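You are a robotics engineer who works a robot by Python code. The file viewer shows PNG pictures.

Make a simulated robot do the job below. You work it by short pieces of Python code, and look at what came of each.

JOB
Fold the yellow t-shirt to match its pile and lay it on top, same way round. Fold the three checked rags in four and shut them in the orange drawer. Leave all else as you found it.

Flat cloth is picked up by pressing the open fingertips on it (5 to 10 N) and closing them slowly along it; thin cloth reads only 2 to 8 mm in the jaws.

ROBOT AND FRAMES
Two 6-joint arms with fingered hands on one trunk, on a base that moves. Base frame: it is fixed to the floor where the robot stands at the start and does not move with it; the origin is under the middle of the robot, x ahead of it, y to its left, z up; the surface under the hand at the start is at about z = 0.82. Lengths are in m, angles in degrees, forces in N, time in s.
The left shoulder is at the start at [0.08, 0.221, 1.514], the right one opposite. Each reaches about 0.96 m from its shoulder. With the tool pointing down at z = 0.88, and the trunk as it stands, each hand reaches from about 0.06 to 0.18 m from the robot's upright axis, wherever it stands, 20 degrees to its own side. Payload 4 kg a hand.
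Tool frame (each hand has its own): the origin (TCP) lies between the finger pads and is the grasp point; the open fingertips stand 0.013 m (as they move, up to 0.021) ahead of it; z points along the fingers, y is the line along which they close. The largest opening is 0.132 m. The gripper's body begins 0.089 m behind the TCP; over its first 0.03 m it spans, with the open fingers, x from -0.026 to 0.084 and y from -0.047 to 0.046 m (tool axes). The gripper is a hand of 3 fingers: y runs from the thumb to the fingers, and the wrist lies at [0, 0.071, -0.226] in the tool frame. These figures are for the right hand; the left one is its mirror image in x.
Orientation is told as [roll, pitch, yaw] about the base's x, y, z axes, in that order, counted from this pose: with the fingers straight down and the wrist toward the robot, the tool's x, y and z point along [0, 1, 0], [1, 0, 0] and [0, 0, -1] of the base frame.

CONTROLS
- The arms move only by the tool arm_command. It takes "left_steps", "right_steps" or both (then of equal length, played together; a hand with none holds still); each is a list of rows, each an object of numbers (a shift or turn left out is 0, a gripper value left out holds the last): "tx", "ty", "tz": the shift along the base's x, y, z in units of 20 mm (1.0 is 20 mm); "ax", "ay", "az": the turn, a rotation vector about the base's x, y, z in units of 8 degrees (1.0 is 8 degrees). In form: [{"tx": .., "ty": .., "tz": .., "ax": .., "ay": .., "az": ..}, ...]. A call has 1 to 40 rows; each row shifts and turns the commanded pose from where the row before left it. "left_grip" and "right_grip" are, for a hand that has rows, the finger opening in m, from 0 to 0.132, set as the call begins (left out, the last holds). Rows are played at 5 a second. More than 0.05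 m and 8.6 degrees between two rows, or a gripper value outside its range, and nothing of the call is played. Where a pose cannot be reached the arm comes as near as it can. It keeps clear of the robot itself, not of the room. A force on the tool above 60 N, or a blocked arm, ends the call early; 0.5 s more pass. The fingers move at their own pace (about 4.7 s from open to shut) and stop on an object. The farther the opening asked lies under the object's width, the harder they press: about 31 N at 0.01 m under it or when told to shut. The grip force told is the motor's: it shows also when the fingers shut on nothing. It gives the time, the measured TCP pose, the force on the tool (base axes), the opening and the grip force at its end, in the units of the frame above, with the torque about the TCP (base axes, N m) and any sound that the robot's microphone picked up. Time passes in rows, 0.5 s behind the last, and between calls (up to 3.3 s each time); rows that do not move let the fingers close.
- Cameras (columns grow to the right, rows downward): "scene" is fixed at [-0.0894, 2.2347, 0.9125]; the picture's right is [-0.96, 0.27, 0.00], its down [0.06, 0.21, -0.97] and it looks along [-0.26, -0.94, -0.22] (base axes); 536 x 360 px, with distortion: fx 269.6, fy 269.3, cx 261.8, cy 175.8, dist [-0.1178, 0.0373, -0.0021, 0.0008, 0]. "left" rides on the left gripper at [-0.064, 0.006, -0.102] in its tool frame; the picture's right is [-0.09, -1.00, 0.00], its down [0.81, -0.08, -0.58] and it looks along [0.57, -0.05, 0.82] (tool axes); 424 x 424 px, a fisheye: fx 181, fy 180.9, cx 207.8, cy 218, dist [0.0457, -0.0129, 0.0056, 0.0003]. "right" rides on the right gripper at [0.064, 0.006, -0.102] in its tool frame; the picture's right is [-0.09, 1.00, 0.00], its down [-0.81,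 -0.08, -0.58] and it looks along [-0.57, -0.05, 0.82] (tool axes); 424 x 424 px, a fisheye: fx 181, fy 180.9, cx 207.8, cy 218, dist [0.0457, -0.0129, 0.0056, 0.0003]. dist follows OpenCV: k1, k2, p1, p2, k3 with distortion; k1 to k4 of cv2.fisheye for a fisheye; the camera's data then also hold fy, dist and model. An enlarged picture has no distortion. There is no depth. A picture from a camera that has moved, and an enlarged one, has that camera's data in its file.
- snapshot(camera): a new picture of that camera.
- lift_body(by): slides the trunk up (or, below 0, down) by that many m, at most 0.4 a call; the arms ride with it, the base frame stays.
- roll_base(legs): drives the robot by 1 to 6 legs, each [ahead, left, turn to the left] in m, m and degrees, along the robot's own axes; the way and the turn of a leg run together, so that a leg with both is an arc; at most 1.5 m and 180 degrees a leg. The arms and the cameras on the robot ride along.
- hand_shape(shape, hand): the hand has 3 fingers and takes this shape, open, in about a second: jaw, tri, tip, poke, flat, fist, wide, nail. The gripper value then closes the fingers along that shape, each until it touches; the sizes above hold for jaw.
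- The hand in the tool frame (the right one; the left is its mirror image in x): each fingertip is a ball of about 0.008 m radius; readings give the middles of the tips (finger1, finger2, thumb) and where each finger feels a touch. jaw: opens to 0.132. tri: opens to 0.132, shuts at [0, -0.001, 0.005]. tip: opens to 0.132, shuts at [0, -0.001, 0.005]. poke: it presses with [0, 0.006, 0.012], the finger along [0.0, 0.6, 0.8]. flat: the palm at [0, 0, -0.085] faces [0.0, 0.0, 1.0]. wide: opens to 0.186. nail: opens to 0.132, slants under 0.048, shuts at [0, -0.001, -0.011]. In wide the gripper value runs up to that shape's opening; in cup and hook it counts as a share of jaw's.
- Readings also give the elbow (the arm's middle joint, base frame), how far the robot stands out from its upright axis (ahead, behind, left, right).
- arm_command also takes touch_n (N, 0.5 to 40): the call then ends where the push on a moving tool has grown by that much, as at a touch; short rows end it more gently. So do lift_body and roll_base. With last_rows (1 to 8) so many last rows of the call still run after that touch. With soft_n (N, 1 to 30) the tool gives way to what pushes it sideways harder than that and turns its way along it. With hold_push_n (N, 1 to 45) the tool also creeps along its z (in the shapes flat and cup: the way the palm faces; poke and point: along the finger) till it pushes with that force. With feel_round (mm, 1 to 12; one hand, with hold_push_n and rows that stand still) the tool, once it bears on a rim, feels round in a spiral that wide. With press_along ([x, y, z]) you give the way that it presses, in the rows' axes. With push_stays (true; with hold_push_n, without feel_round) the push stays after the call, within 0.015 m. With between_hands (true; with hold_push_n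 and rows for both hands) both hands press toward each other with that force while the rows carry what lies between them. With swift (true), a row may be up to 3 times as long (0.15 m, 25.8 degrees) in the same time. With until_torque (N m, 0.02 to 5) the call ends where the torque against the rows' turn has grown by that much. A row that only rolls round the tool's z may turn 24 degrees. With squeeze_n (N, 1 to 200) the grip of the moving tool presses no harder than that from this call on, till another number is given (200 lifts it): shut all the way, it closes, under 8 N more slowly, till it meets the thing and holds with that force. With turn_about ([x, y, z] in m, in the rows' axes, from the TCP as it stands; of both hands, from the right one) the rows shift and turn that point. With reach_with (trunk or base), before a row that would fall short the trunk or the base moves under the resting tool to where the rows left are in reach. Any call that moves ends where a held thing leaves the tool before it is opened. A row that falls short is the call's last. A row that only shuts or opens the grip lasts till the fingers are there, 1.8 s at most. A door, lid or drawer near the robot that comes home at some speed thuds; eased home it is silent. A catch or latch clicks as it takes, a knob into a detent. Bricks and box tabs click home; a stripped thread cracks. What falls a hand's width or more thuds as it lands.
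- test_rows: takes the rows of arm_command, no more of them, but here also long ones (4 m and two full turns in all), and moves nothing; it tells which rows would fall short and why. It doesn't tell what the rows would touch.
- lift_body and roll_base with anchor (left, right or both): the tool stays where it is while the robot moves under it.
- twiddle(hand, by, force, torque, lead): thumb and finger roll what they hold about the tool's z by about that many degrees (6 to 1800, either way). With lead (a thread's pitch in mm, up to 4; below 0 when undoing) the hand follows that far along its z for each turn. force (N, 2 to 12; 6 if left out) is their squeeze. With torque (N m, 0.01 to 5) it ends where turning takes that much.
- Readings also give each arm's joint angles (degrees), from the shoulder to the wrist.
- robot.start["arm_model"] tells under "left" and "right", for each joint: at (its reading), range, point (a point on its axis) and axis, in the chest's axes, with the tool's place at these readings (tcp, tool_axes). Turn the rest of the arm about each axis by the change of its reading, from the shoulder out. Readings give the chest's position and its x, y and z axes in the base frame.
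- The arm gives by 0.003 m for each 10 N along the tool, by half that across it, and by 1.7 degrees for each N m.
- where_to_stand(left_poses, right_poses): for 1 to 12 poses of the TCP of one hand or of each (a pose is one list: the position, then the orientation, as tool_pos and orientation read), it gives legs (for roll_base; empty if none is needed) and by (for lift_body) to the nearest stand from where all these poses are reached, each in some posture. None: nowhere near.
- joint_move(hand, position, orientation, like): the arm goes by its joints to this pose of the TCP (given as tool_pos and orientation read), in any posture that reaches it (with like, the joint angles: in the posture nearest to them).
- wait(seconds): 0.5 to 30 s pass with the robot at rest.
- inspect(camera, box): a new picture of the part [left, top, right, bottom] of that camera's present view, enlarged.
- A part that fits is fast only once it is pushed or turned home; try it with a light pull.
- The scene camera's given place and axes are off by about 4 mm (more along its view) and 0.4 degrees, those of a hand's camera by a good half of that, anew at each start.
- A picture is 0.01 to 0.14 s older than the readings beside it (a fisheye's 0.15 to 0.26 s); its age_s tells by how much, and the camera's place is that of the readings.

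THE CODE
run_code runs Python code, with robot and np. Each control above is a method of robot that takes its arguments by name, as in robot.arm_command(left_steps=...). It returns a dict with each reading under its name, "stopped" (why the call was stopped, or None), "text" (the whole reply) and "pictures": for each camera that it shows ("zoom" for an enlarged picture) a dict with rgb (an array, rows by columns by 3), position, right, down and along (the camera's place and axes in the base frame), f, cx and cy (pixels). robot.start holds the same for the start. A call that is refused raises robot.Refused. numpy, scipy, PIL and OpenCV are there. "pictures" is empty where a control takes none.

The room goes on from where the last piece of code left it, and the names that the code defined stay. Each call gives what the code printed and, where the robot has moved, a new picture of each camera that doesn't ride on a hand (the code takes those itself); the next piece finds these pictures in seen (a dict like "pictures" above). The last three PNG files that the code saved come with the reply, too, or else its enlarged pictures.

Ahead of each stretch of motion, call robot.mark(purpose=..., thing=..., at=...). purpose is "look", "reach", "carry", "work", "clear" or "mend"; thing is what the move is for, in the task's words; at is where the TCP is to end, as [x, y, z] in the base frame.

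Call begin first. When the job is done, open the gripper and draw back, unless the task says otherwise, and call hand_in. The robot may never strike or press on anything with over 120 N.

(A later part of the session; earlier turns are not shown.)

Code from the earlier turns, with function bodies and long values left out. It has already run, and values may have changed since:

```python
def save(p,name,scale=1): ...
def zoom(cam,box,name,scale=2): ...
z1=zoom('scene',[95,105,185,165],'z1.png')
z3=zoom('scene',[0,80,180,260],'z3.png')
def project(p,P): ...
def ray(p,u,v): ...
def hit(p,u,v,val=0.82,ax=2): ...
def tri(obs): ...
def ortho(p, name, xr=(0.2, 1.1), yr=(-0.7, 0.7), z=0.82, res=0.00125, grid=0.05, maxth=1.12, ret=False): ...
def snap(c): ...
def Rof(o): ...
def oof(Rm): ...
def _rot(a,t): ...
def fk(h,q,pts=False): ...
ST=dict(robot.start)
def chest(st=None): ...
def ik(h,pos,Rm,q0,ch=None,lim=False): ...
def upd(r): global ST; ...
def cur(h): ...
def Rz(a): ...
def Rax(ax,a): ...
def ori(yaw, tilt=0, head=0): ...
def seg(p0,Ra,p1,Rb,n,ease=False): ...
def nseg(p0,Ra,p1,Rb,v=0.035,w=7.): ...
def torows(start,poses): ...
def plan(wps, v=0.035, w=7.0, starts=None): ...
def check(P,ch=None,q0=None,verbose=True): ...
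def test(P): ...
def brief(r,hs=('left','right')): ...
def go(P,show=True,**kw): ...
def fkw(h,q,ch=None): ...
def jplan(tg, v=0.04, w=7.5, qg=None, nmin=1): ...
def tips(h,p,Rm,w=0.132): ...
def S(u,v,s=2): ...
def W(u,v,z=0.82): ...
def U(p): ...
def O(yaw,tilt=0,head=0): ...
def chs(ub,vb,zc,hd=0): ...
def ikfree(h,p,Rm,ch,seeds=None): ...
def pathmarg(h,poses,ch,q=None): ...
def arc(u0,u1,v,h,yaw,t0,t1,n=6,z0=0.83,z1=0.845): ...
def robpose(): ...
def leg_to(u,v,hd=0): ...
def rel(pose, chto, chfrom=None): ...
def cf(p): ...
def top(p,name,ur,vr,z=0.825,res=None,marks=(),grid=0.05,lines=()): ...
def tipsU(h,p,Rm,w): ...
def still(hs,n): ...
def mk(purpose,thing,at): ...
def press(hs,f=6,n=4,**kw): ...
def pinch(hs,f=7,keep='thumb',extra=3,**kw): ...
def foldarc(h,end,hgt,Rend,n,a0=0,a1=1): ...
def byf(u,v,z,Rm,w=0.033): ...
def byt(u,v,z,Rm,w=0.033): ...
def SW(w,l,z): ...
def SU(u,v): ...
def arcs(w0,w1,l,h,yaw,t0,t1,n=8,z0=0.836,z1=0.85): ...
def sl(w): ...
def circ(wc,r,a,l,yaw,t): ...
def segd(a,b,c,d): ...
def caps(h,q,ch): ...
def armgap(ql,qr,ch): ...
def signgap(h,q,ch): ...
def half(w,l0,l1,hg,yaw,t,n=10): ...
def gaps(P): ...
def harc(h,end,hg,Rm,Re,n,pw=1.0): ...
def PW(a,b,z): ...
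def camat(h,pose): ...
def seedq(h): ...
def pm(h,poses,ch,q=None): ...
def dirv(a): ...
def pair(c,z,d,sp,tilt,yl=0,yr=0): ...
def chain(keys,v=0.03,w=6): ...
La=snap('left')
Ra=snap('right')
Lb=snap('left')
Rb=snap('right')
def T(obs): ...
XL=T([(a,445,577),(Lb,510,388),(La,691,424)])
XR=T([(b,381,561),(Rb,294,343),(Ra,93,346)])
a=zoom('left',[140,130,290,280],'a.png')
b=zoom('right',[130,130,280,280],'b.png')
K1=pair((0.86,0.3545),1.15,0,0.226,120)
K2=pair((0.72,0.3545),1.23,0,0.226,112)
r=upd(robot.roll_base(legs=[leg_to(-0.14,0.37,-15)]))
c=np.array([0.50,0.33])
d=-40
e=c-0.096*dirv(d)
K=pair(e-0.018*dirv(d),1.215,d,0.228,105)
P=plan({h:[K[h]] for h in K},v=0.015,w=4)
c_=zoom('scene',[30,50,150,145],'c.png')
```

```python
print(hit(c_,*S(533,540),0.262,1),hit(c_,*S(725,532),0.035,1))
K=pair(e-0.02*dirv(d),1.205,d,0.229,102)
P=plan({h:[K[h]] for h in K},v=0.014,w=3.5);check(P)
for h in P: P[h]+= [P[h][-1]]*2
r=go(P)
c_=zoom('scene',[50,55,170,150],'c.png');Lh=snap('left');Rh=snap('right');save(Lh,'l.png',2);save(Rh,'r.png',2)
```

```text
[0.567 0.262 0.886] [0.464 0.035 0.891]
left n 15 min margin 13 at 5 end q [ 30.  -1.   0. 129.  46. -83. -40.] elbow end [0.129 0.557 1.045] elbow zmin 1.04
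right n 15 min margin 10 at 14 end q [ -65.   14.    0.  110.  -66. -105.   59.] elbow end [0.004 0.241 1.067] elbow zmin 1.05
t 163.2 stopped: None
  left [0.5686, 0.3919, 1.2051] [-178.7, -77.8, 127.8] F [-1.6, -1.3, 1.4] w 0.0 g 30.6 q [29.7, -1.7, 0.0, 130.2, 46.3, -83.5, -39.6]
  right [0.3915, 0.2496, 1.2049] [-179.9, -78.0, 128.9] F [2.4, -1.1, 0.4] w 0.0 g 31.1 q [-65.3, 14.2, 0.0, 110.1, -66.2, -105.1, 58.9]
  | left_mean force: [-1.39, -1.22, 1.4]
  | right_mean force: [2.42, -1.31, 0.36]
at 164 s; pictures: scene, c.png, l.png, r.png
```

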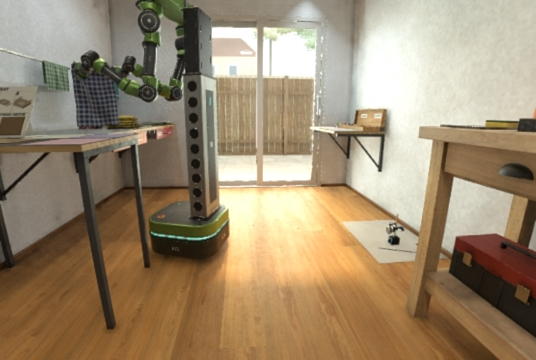

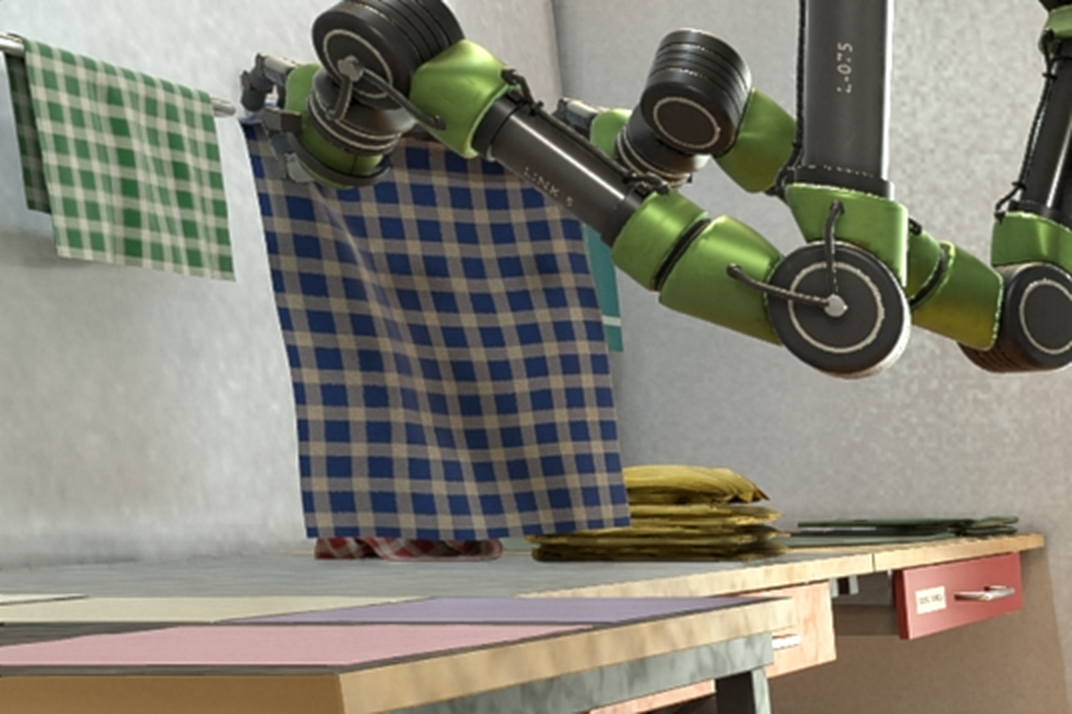

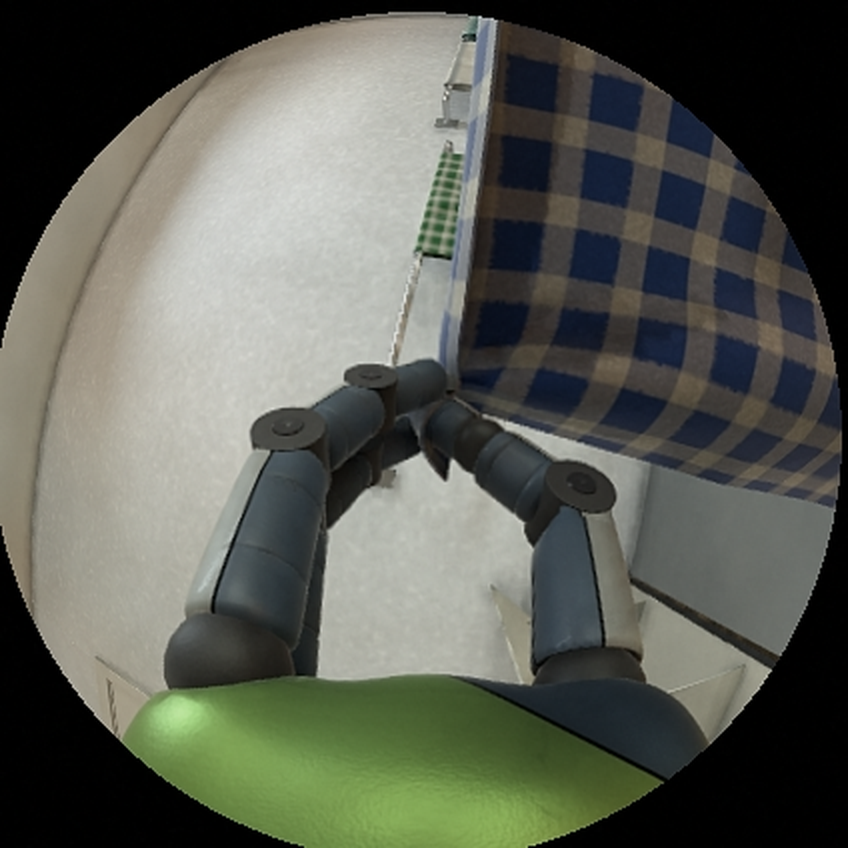

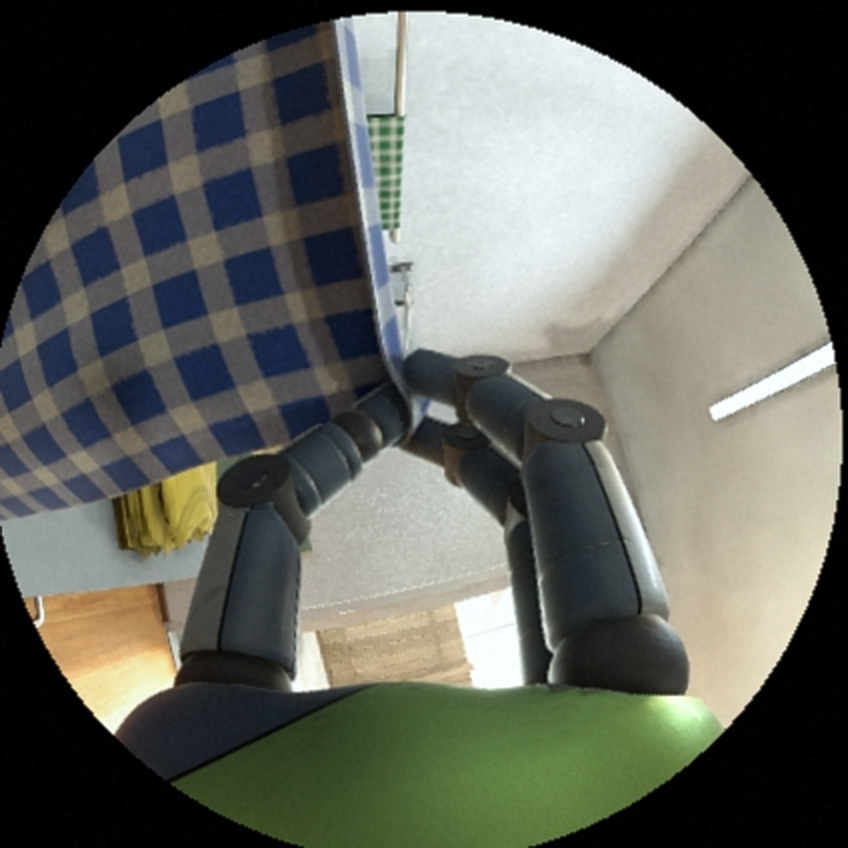

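```python
print(hit(c_,*S(306,538),0.375,1),hit(c_,*S(630,525),0.205,1))
s0=e-0.02*dirv(d)
def PR(s,z,t,sp=0.229,lat=0): return pair(s0+s*dirv(d)+lat*dirv(d+90),z,d,sp,t)
def run(keys,v=0.015,w=4,dry=False,hold=0,**kw):
    P=plan({h:[k[h] for k in keys] for h in keys[0]},v=v,w=w)
    for h in P: P[h]+=[P[h][-1]]*hold
    check(P);gaps(P)
    n=len(next(iter(P.values())))
    t=robot.test_rows(**{h+'_steps':torows(cur(h),P[h][:40]) for h in P})['text']
    if dry or not t.startswith('every'): print('NOT RUN',t[:400]);return None
    r=go({h:P[h][:40] for h in P},**kw)
    if n>40 and not r['stopped']: r=go({h:P[h][40:] for h in P})
    return r
mk('work','blue checked rag (fold in half)',PR(0.05,0.86,50)['left'][0])
r=run([PR(-0.012,1.175,100),PR(0.01,1.152,97),PR(0.205,0.992,65),PR(0.20,0.975,60),PR(0.12,0.92,55)],v=0.016)
Lh=snap('left');Rh=snap('right');c_=zoom('scene',[50,85,150,150],'c.png')
top(Lh,'a.png',(0.28,0.75),(0.10,0.57),z=0.822);top(Rh,'b.png',(0.28,0.75),(0.10,0.57),z=0.822)
```

```text
[0.589 0.375 0.858] [0.375 0.205 0.862]
left n 30 min margin 18 at 0 end q [  9.  15.   0.  87.   8. -90. -32.] elbow end [0.228 0.515 1.069] elbow zmin 1.04
right n 30 min margin 9 at 0 end q [-39.  17.   0.  86. -13. -95.  61.] elbow end [0.042 0.192 1.072] elbow zmin 1.06
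arm gap min 0.026 at 2, sign gap min 0.118
t 171.6 stopped: None
  left [0.6439, 0.2976, 0.9195] [0.1, -55.2, -51.5] F [-2.7, -1.9, 1.4] w 0.0 g 31.1 q [8.5, 14.6, 0.0, 88.5, 8.2, -90.2, -32.5]
  right [0.467, 0.153, 0.9195] [-0.2, -55.2, -50.9] F [3.1, 0.7, 1.3] w 0.0 g 30.7 q [-39.1, 15.9, 0.0, 86.6, -13.8, -95.5, 61.7]
at 172 s; pictures: scene, c.png, a.png, b.png
```

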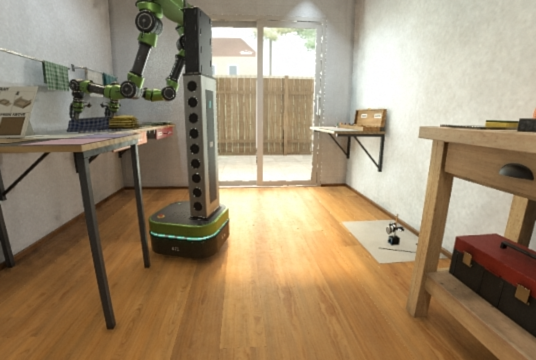

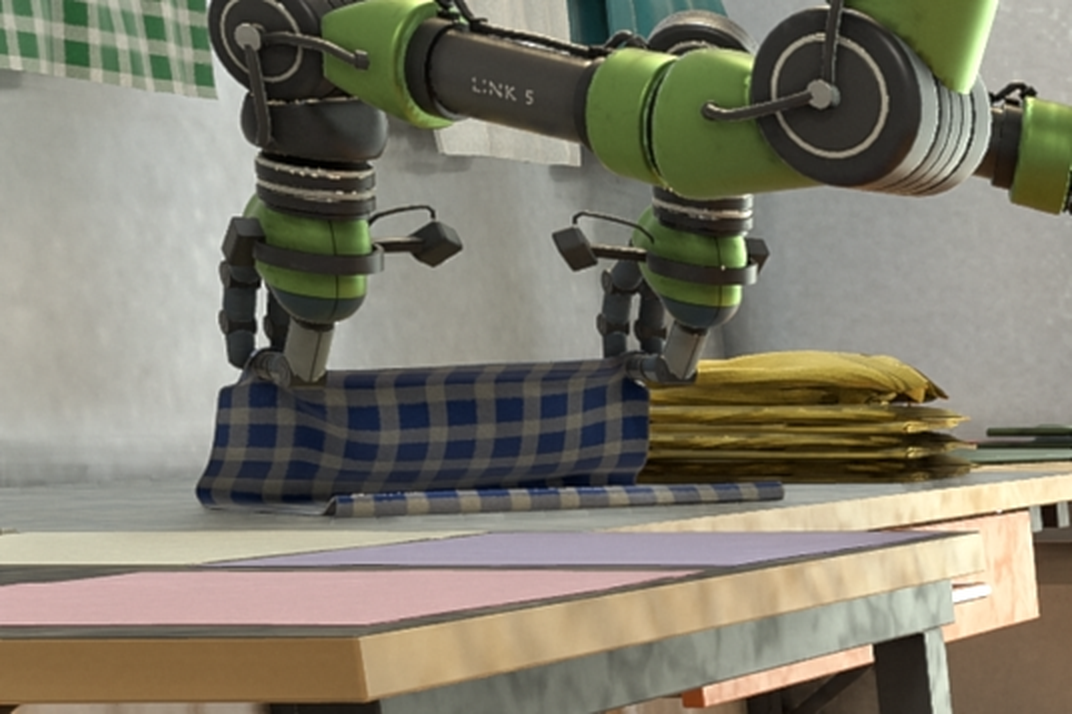

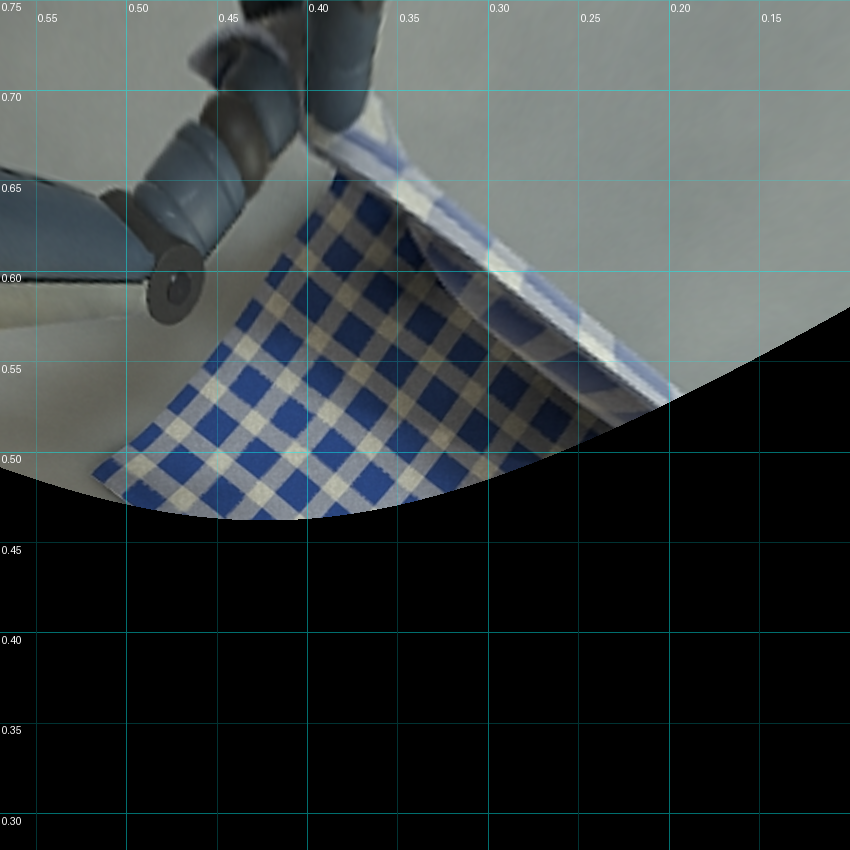

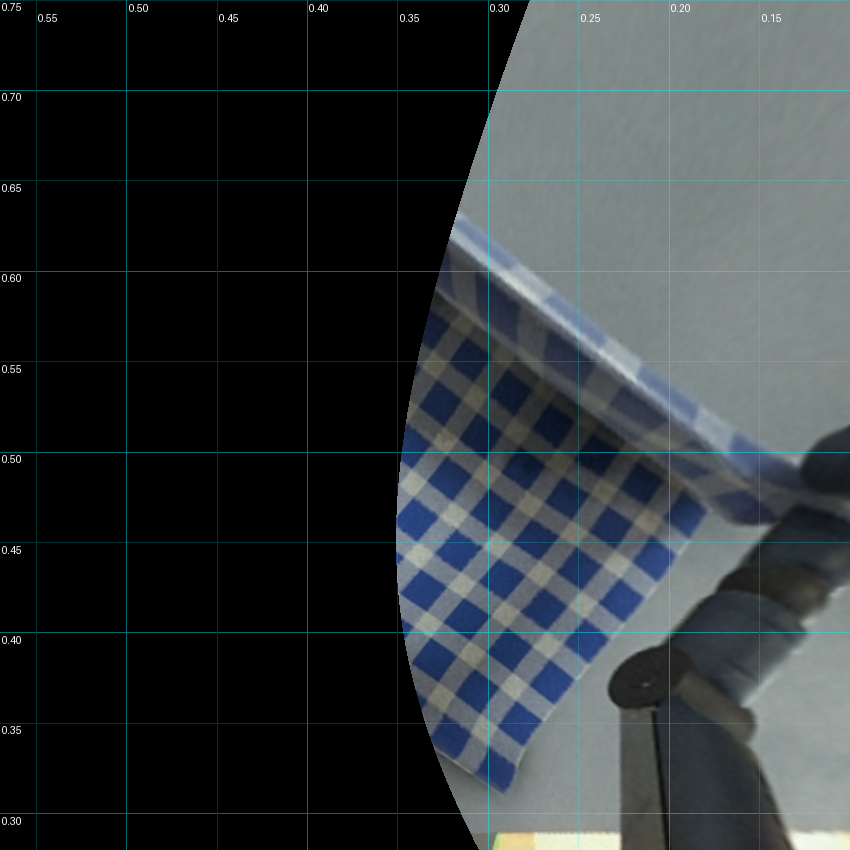

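```python
def PR2(sl,sr,z,t,lat=0,sp=0.229): return {'left':PR(sl,z,t,sp,lat)['left'],'right':PR(sr,z,t,sp,lat)['right']}
r=run([PR2(0.05,0.055,0.885,50,-0.004),PR2(-0.004,0.005,0.857,45,-0.006)],v=0.013)
Lh=snap('left');Rh=snap('right');c_=zoom('scene',[50,85,150,150],'c.png')
top(Lh,'a.png',(0.38,0.70),(0.28,0.60),z=0.826,grid=0.02);top(Rh,'b.png',(0.25,0.57),(0.12,0.44),z=0.826,grid=0.02)
```

```text
left n 12 min margin 19 at 10 end q [ 15.   3.   0.  96.   3. -96. -39.] elbow end [0.156 0.544 1.048] elbow zmin 1.05
right n 12 min margin 18 at 4 end q [-48.  10.   0.  87.  -5. -96.  72.] elbow end [0.001 0.199 1.059] elbow zmin 1.06
arm gap min 0.049 at 0, sign gap min 0.119
t 179.0 stopped: None
  left [0.562, 0.3915, 0.8571] [-0.2, -44.8, -50.5] F [-2.9, -2.4, 0.8] w 0.0 g 30.1 q [14.8, 2.7, 0.0, 97.1, 3.1, -96.0, -38.6]
  right [0.3896, 0.2396, 0.857] [0.4, -45.0, -51.1] F [3.4, 1.5, 1.2] w 0.0 g 31.4 q [-48.0, 9.7, 0.0, 88.3, -4.8, -96.1, 71.9]
at 180 s; pictures: scene, c.png, a.png, b.png
```

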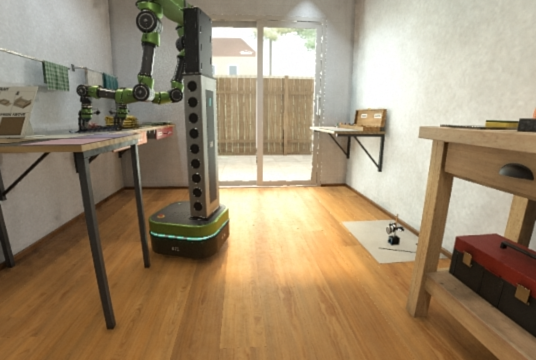

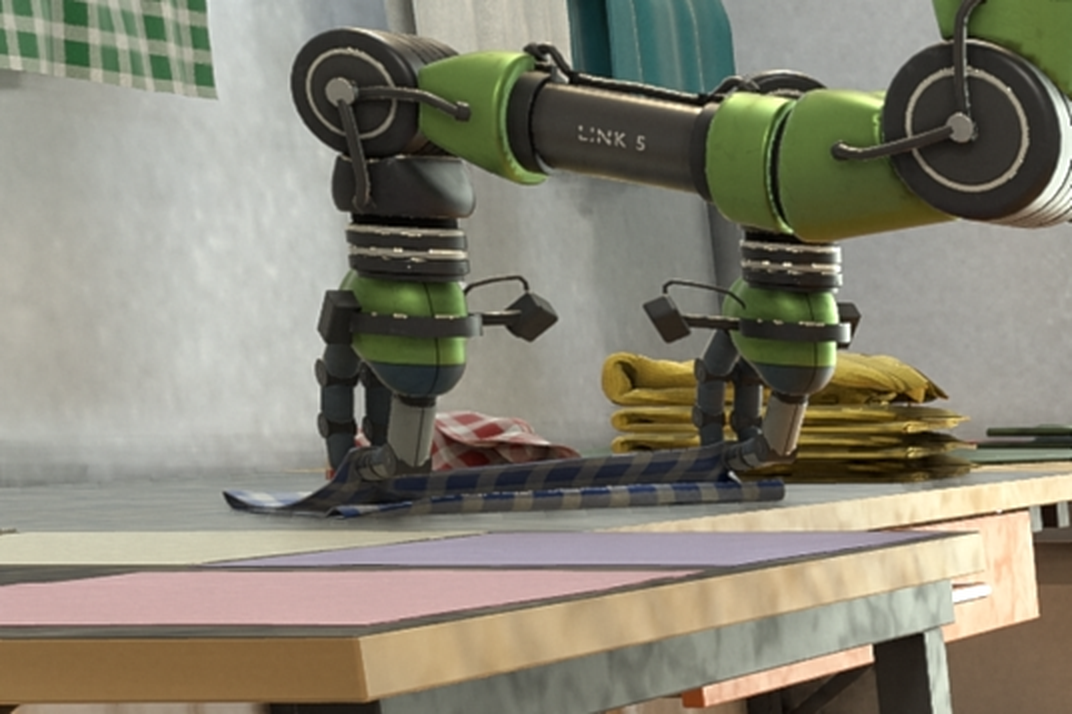

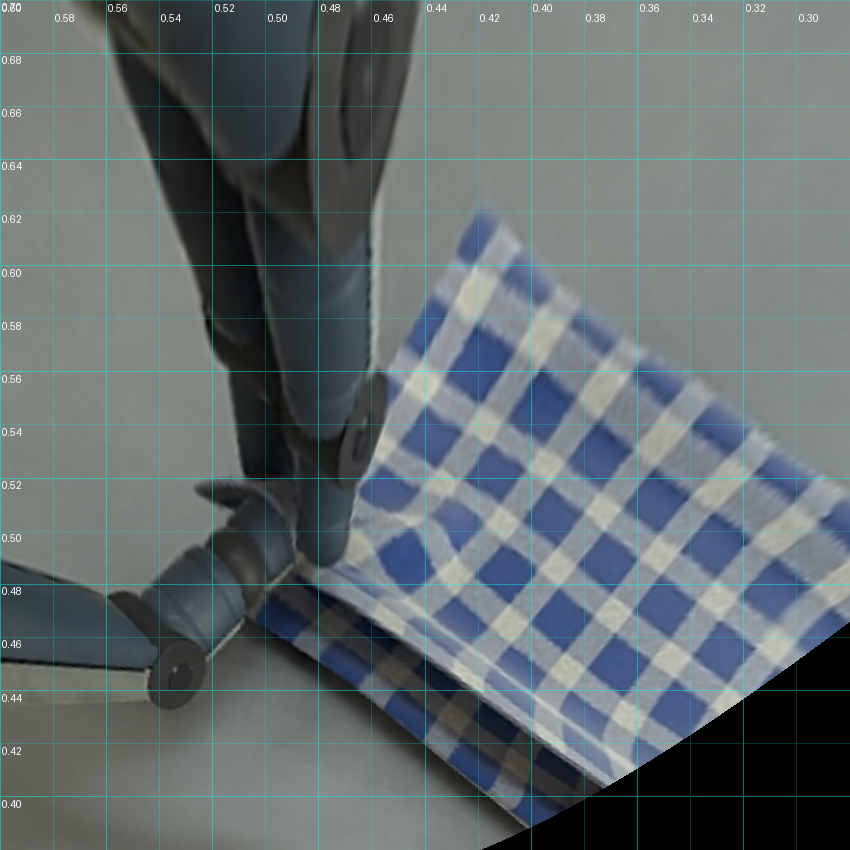

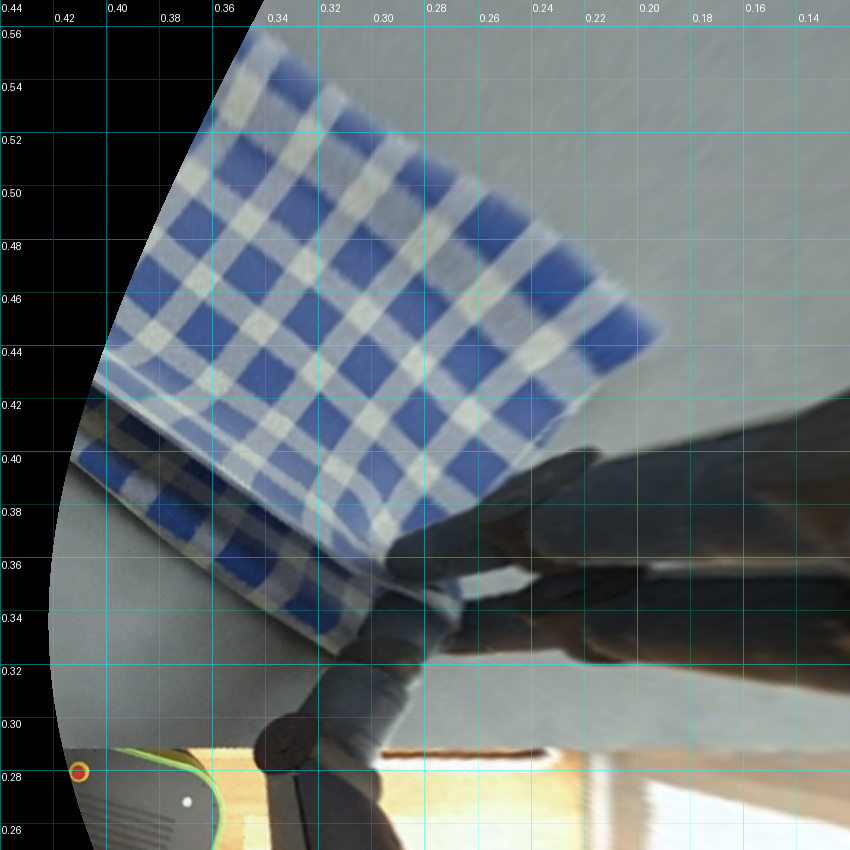

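```python
mk('clear','blue checked rag',PR(-0.06,0.97,45)['left'][0])
P={h:[cur(h)]*3 for h in('left','right')}
keys=[PR2(-0.035,-0.026,0.875,45,-0.006),PR2(-0.05,-0.04,0.96,42,-0.006,0.26)]
P2=plan({h:[k[h] for k in keys] for h in P},v=0.016)
P={h:P[h]+P2[h] for h in P};check(P);gaps(P)
r=go(P,left_grip=0.03,right_grip=0.03)
Lh=snap('left');Rh=snap('right');c_=zoom('scene',[50,85,150,150],'c.png')
top(Lh,'a.png',(0.28,0.70),(0.14,0.56),z=0.826);top(Rh,'b.png',(0.28,0.70),(0.14,0.56),z=0.826)
```

```text
left n 12 min margin -1 at 11 end q [  20.    4.    0.  113.    2. -116.  -44.] elbow end [0.164 0.549 1.05 ] elbow zmin 1.05
right n 12 min margin 0 at 11 end q [ -52.   10.    0.  106.   -2. -116.   75.] elbow end [-0.005  0.204  1.058] elbow zmin 1.06
arm gap min 0.048 at 5, sign gap min 0.146
t 183.8 stopped: None
  left [0.5463, 0.435, 0.9556] [0.5, -42.4, -51.1] F [-0.5, 0.0, 0.7] w 0.0299 g 0.1 q [19.7, 3.4, 0.0, 113.8, 1.5, -115.1, -43.4]
  right [0.351, 0.2647, 0.9558] [0.0, -42.1, -51.1] F [0.6, 0.0, 0.7] w 0.0299 g 0.1 q [-51.7, 9.4, 0.0, 106.4, -2.3, -115.2, 75.4]
  | left hand out of reach, approached as far as the arm can: row 12 (row 12: joint 5 at its end (1 is at the shoulder); short by 0.005 m and 0.0 degrees)
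  | right hand out of reach, approached as far as the arm can: row 12 (row 12: joint 5 at its end (1 is at the shoulder); short by 0.005 m and 0.0 degrees)
at 184 s; pictures: scene, c.png, a.png, b.png
```

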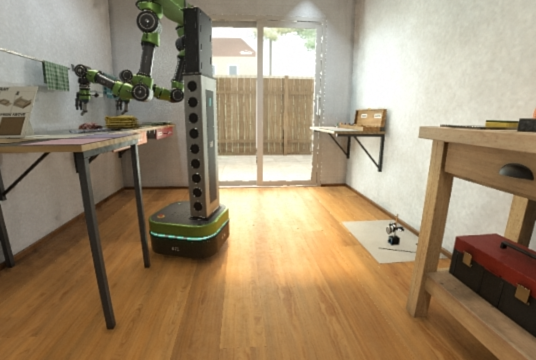

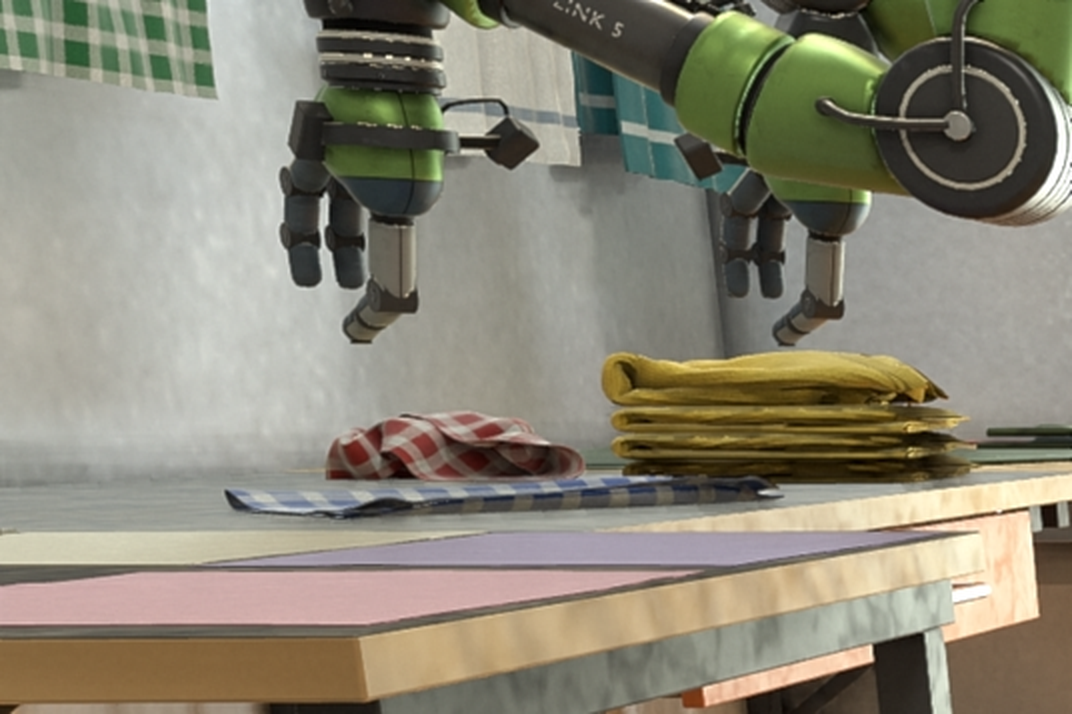

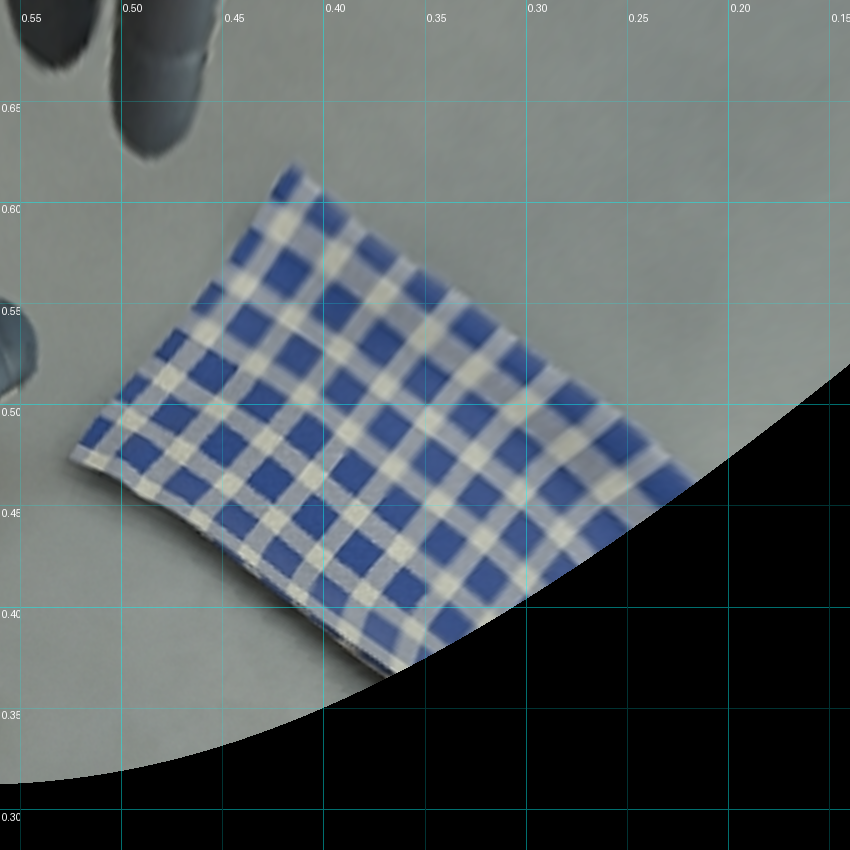

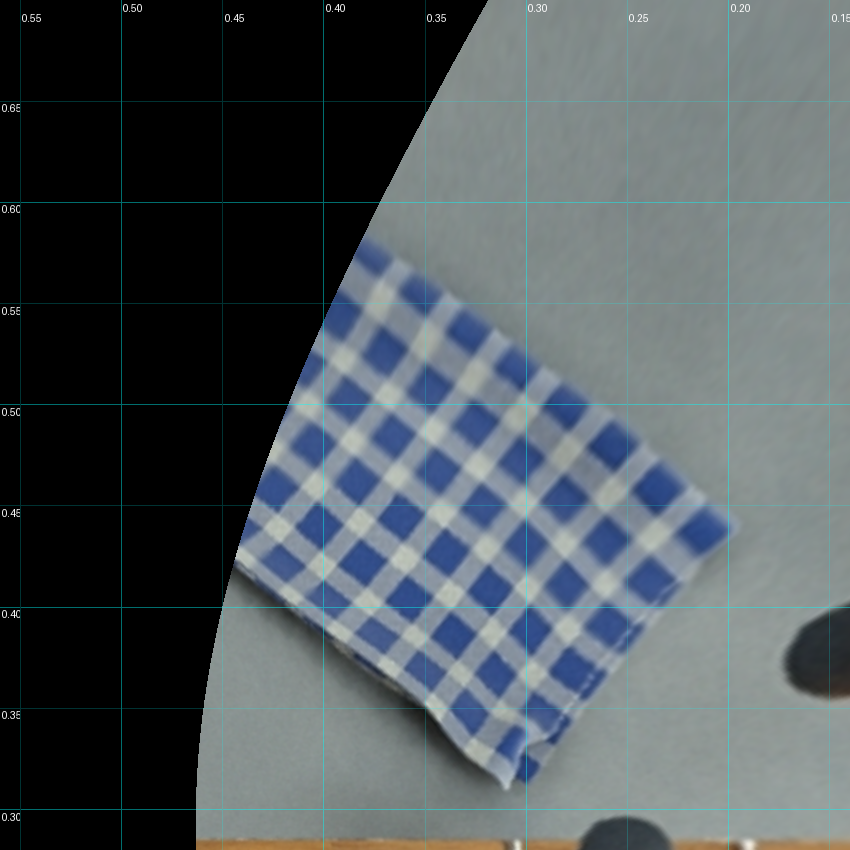

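```python
save(Rh,'r.png',2)
uv=project(Rh,W(0.26,0.17,0.735))[0];print(uv)
a=zoom('right',[int(uv[0]-60),int(uv[1]-60),int(uv[0]+60),int(uv[1]+60)],'a.png');zh=a
```

```text
[170.799 213.994]
at 184 s; pictures: r.png, a.png
```

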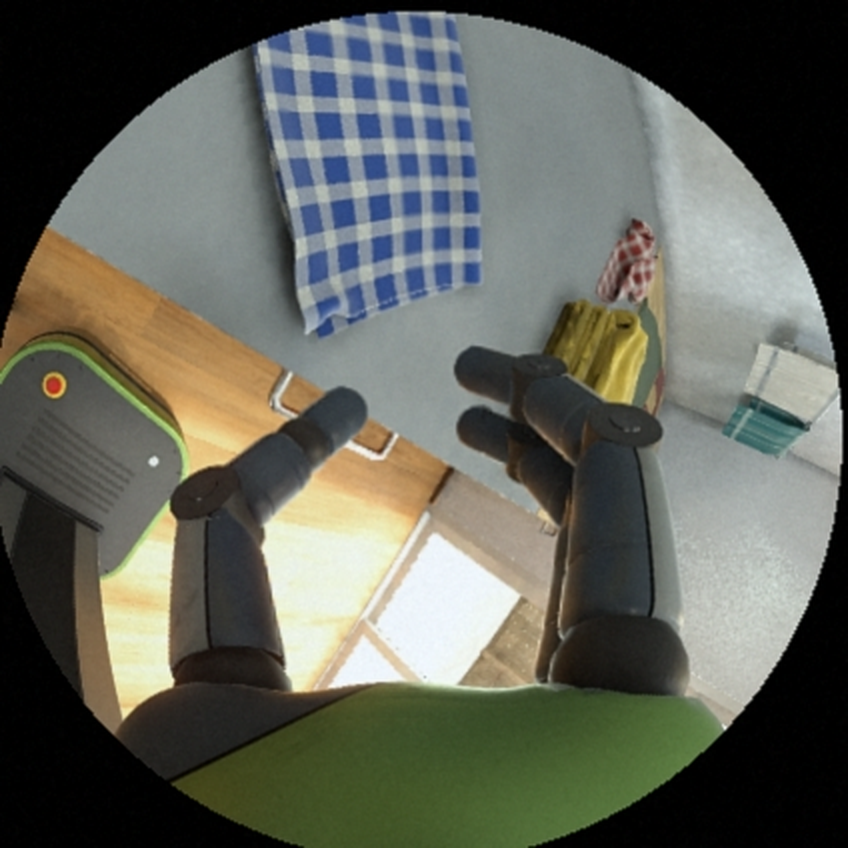

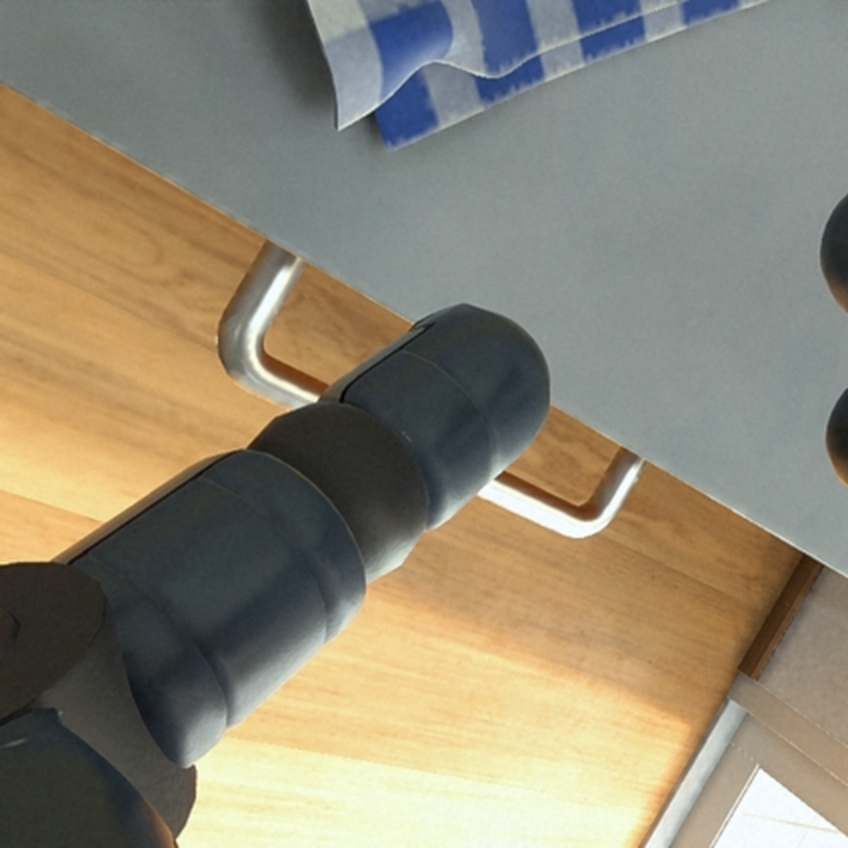

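```python
for z in(0.73,0.735,0.74): print(z,[hit(cf(zh),*S(*px),z) for px in((238,362),(590,528),(290,392),(530,505),(283,255),(630,458))])
print(T([(zh,596,524),(z1,572,419)]))
print('column front',[U(hit(z3,*S(px,60),0.06,1)) for px in(835,)])
for ub,vb,zc in((-0.40,0.37,1.42),(-0.36,0.33,1.42),(-0.30,0.30,1.42),(-0.40,0.37,1.35)):
    ch=chs(ub,vb,zc)
    for tilt in(60,75):
        poses=[(W(u,0.17,0.735),O(0,tilt)) for u in np.linspace(0.25,-0.02,7)]
        m,q=pm('right',poses,ch,[0,0,0,80,0,-60,0]);print(ub,vb,zc,tilt,int(m),q[0].round(0),q[-1].round(0))
```

```text
0.73 [array([0.25 , 0.251, 0.73 ]), array([0.249, 0.089, 0.73 ]), array([0.248, 0.232, 0.73 ]), array([0.247, 0.124, 0.73 ]), array([0.282, 0.256, 0.73 ]), array([0.281, 0.09 , 0.73 ])]
0.735 [array([0.25 , 0.254, 0.735]), array([0.25 , 0.095, 0.735]), array([0.249, 0.235, 0.735]), array([0.248, 0.129, 0.735]), array([0.282, 0.258, 0.735]), array([0.281, 0.095, 0.735])]
0.74 [array([0.251, 0.256, 0.74 ]), array([0.25, 0.1 , 0.74]), array([0.249, 0.238, 0.74 ]), array([0.249, 0.133, 0.74 ]), array([0.283, 0.261, 0.74 ]), array([0.281, 0.101, 0.74 ])]
(array([0.25 , 0.089, 0.733]), array([0.002, 0.002]))
column front [array([-0.083,  0.045,  1.104])]
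-0.4 0.37 1.42 60 35 [ -3.  10.   0.  61.  -1. -51.   4.] [ -9. -31.   0.  97.  -4. -47.  11.]
-0.4 0.37 1.42 75 34 [ -3.   7.   0.  55.  -4. -28.   7.] [-13. -31.   0.  88. -18. -24.  27.]
-0.36 0.33 1.42 60 32 [-10.   4.   0.  69.  -4. -53.  11.] [-32. -34.   0.  99. -14. -49.  39.]
-0.36 0.33 1.42 75 32 [-11.   1.   0.  62. -12. -30.  20.] [-46. -33.   0.  89. -42. -38.  76.]
-0.3 0.3 1.42 60 30 [-17.  -5.   0.  78.  -7. -54.  20.] [-67. -36.   0. 100. -22. -58.  77.]
-0.3 0.3 1.42 75 17 [-19.  -7.   0.  71. -20. -33.  33.] [-90. -33.   0.  89. -40. -63. 111.]
-0.4 0.37 1.35 60 31 [ -3.   6.   0.  78.  -1. -64.   3.] [ -9. -35.   0. 112.  -4. -58.  11.]
-0.4 0.37 1.35 75 28 [ -3.   1.   0.  75.  -3. -42.   5.] [-12. -37.   0. 105. -13. -34.  21.]
at 184 s; pictures: none, as the robot has not moved
```

```python
Rhd=O(0,68)
gh=W(0.25,0.172,0.733)+Rhd[:,2]*0.002
mk('reach','orange drawer handle',gh)
r=upd(robot.roll_base(legs=[leg_to(-0.35,0.33,0)]));brief(r);print(ST['robot x, y, heading'],U(cur('left')[0]),U(cur('right')[0]))
P=plan({'right':[(W(0.13,0.24,0.85),O(-8,58)),(gh-Rhd[:,2]*0.07,Rhd)]},v=0.035);check(P);gaps(P)
t=robot.test_rows(right_steps=torows(cur('right'),P['right']))['text'];print(t[:200])
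if t.startswith('every'):
    r=go(P,right_grip=0.04)
    Rh2=snap('right');save(Rh2,'r.png',2)
```

```text
t 185.9 stopped: None
  left [0.3012, 0.5938, 0.9565] [0.5, -42.4, -35.9] F [-0.7, 0.1, 0.7] w 0.0299 g 0.1 q [19.7, 3.4, 0.0, 113.8, 1.5, -115.1, -43.4]
  right [0.1574, 0.3784, 0.9565] [0.1, -42.1, -35.9] F [0.5, 0.1, 0.6] w 0.0299 g 0.0 q [-51.7, 9.3, 0.0, 106.5, -2.3, -115.2, 75.4]
[-0.2799, 0.3934, -11.1] [0.183 0.64  0.956] [0.083 0.401 0.956]
right n 10 min margin 4 at 0 end q [-13. -11.   0.  83.  -8. -46.  17.] elbow end [-0.279  0.16   1.045] elbow zmin 1.04
arm gap min 0.099 at 0, sign gap min 0.556
every row is in reach
right fingertips at the last pose, as now bent (base frame): [[0.233, 0.142, 0.777], [0.229, 0.119, 0.777], [0.213, 0.134, 0.733]]
t 189.3 stopped: None
  right [0.2181, 0.1325, 0.7571] [0.4, -67.8, -11.5] F [0.8, -0.9, 1.8] w 0.0394 g 0.0 q [-12.5, -10.8, 0.0, 83.8, -7.9, -45.9, 16.6]
at 189 s; pictures: scene, r.png
```

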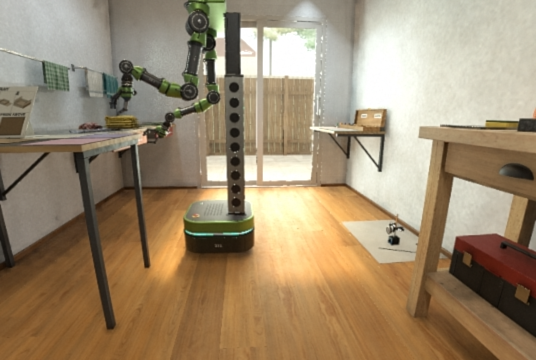

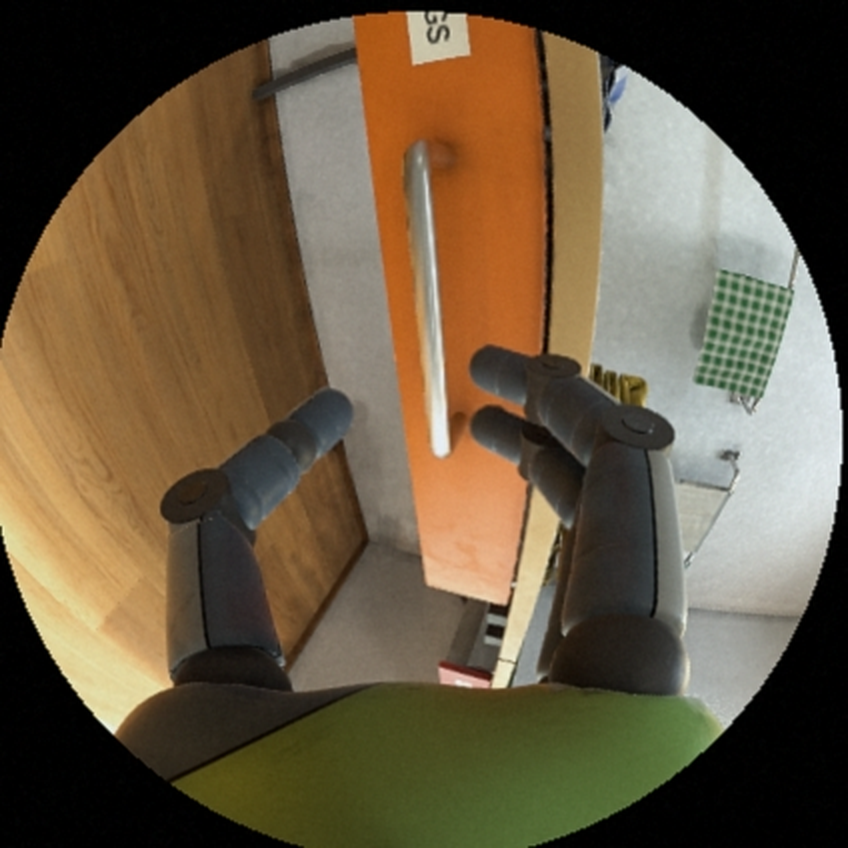

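```python
A=T([(Rh2,417,150),(zh,238,362)]);B=T([(Rh2,441,450),(zh,590,528)]);print(A,B)
hc=(A[0]+B[0])/2;print(hc)
gh=W(*hc)+Rhd[:,2]*0.003
r=go(plan({'right':[(gh,Rhd)]},v=0.015))
r=upd(robot.arm_command(**still(['right'],6),right_grip=0.0));brief(r,['right']);print(ST['right_fingertips'])
a=zoom('right',[130,130,280,280],'a.png')
```

```text
(array([0.251, 0.259, 0.741]), array([0.001, 0.001])) (array([0.251, 0.104, 0.741]), array([0.002, 0.002]))
[0.251 0.181 0.741]
t 190.9 stopped: None
  right [0.2835, 0.1307, 0.74] [0.3, -67.9, -10.9] F [0.6, -0.6, 1.7] w 0.0394 g 0.0 q [-11.7, 0.3, 0.0, 69.4, -7.6, -42.3, 15.6]
t 193.9 stopped: None
  right [0.2835, 0.1302, 0.7366] [0.1, -68.0, -10.7] F [1.3, -1.0, -4.8] w 0.0029 g 31.0 q [-11.8, 0.3, 0.0, 68.7, -7.9, -41.6, 15.9]
  | left_mean force: [-0.45, -0.05, 1.05]
  | right_mean force: [1.81, -0.95, 0.29]
  | right_touch: [-, -, [0.0001, -0.0025, -0.0033]]
[[0.0111, 0.0002, 0.0008], [-0.0117, 0.0002, 0.0013], [-0.0006, -0.0041, -0.0001]]
at 194 s; pictures: scene, a.png
```

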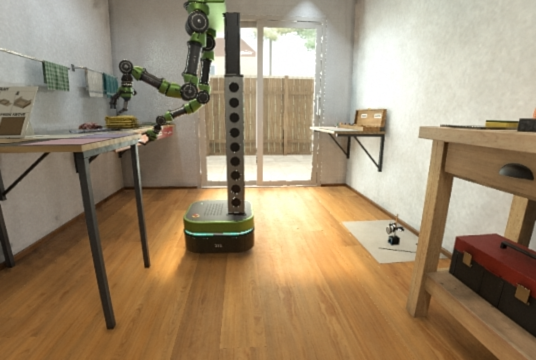

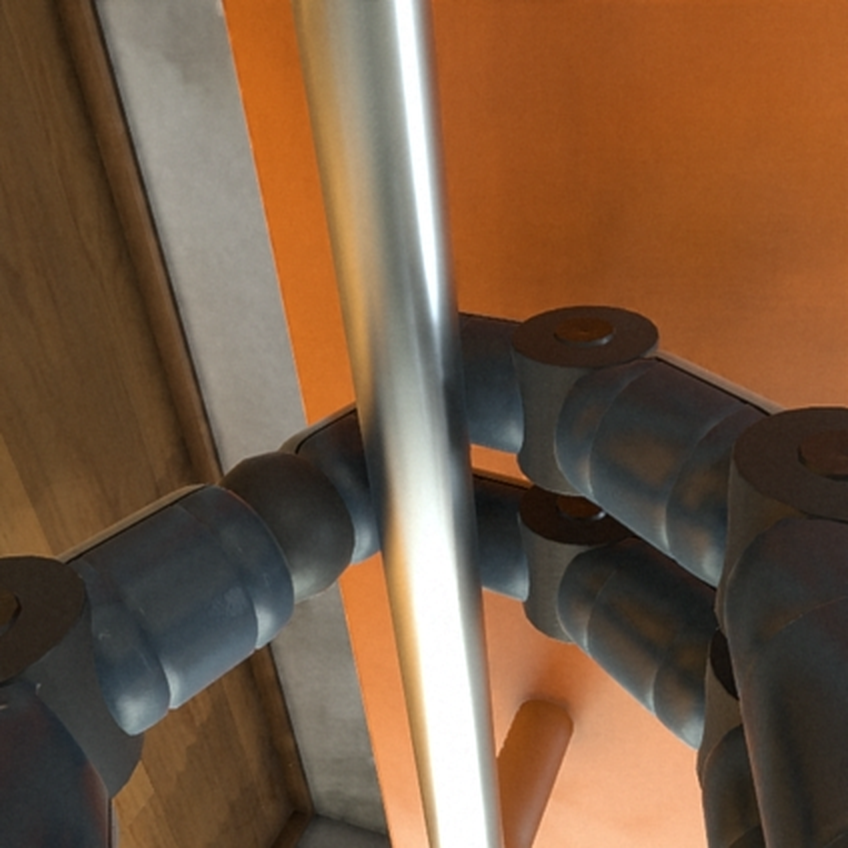

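```python
def slide(h,dist,steps):
    dv=W(1,0,0)*np.sign(dist)
    return [dict(tx=float(dv[0]*s/0.02),ty=float(dv[1]*s/0.02)) for s in steps]
mk('work','orange drawer (open)',cur('right')[0]-W(0.27,0,0))
r=upd(robot.arm_command(right_steps=slide('right',-1,[0.003,0.005,0.008,0.012]+[0.016]*10+[0.012]),soft_n=8));brief(r,['right']);print(U(cur('right')[0]))
Lh2=snap('left');save(Lh2,'l.png',2);save(snap('right'),'r.png',2)
```

```text
t 197.4 stopped: None
  right [0.0905, 0.1675, 0.7366] [0.3, -68.9, -11.0] F [4.2, -3.0, -1.7] w 0.0017 g 30.8 q [-26.4, -26.6, 0.0, 90.6, -19.5, -39.1, 38.3]
  | right_touch: [-, -, [0.0, -0.0035, -0.0033]]
[0.057 0.182 0.737]
at 197 s; pictures: scene, l.png, r.png
```

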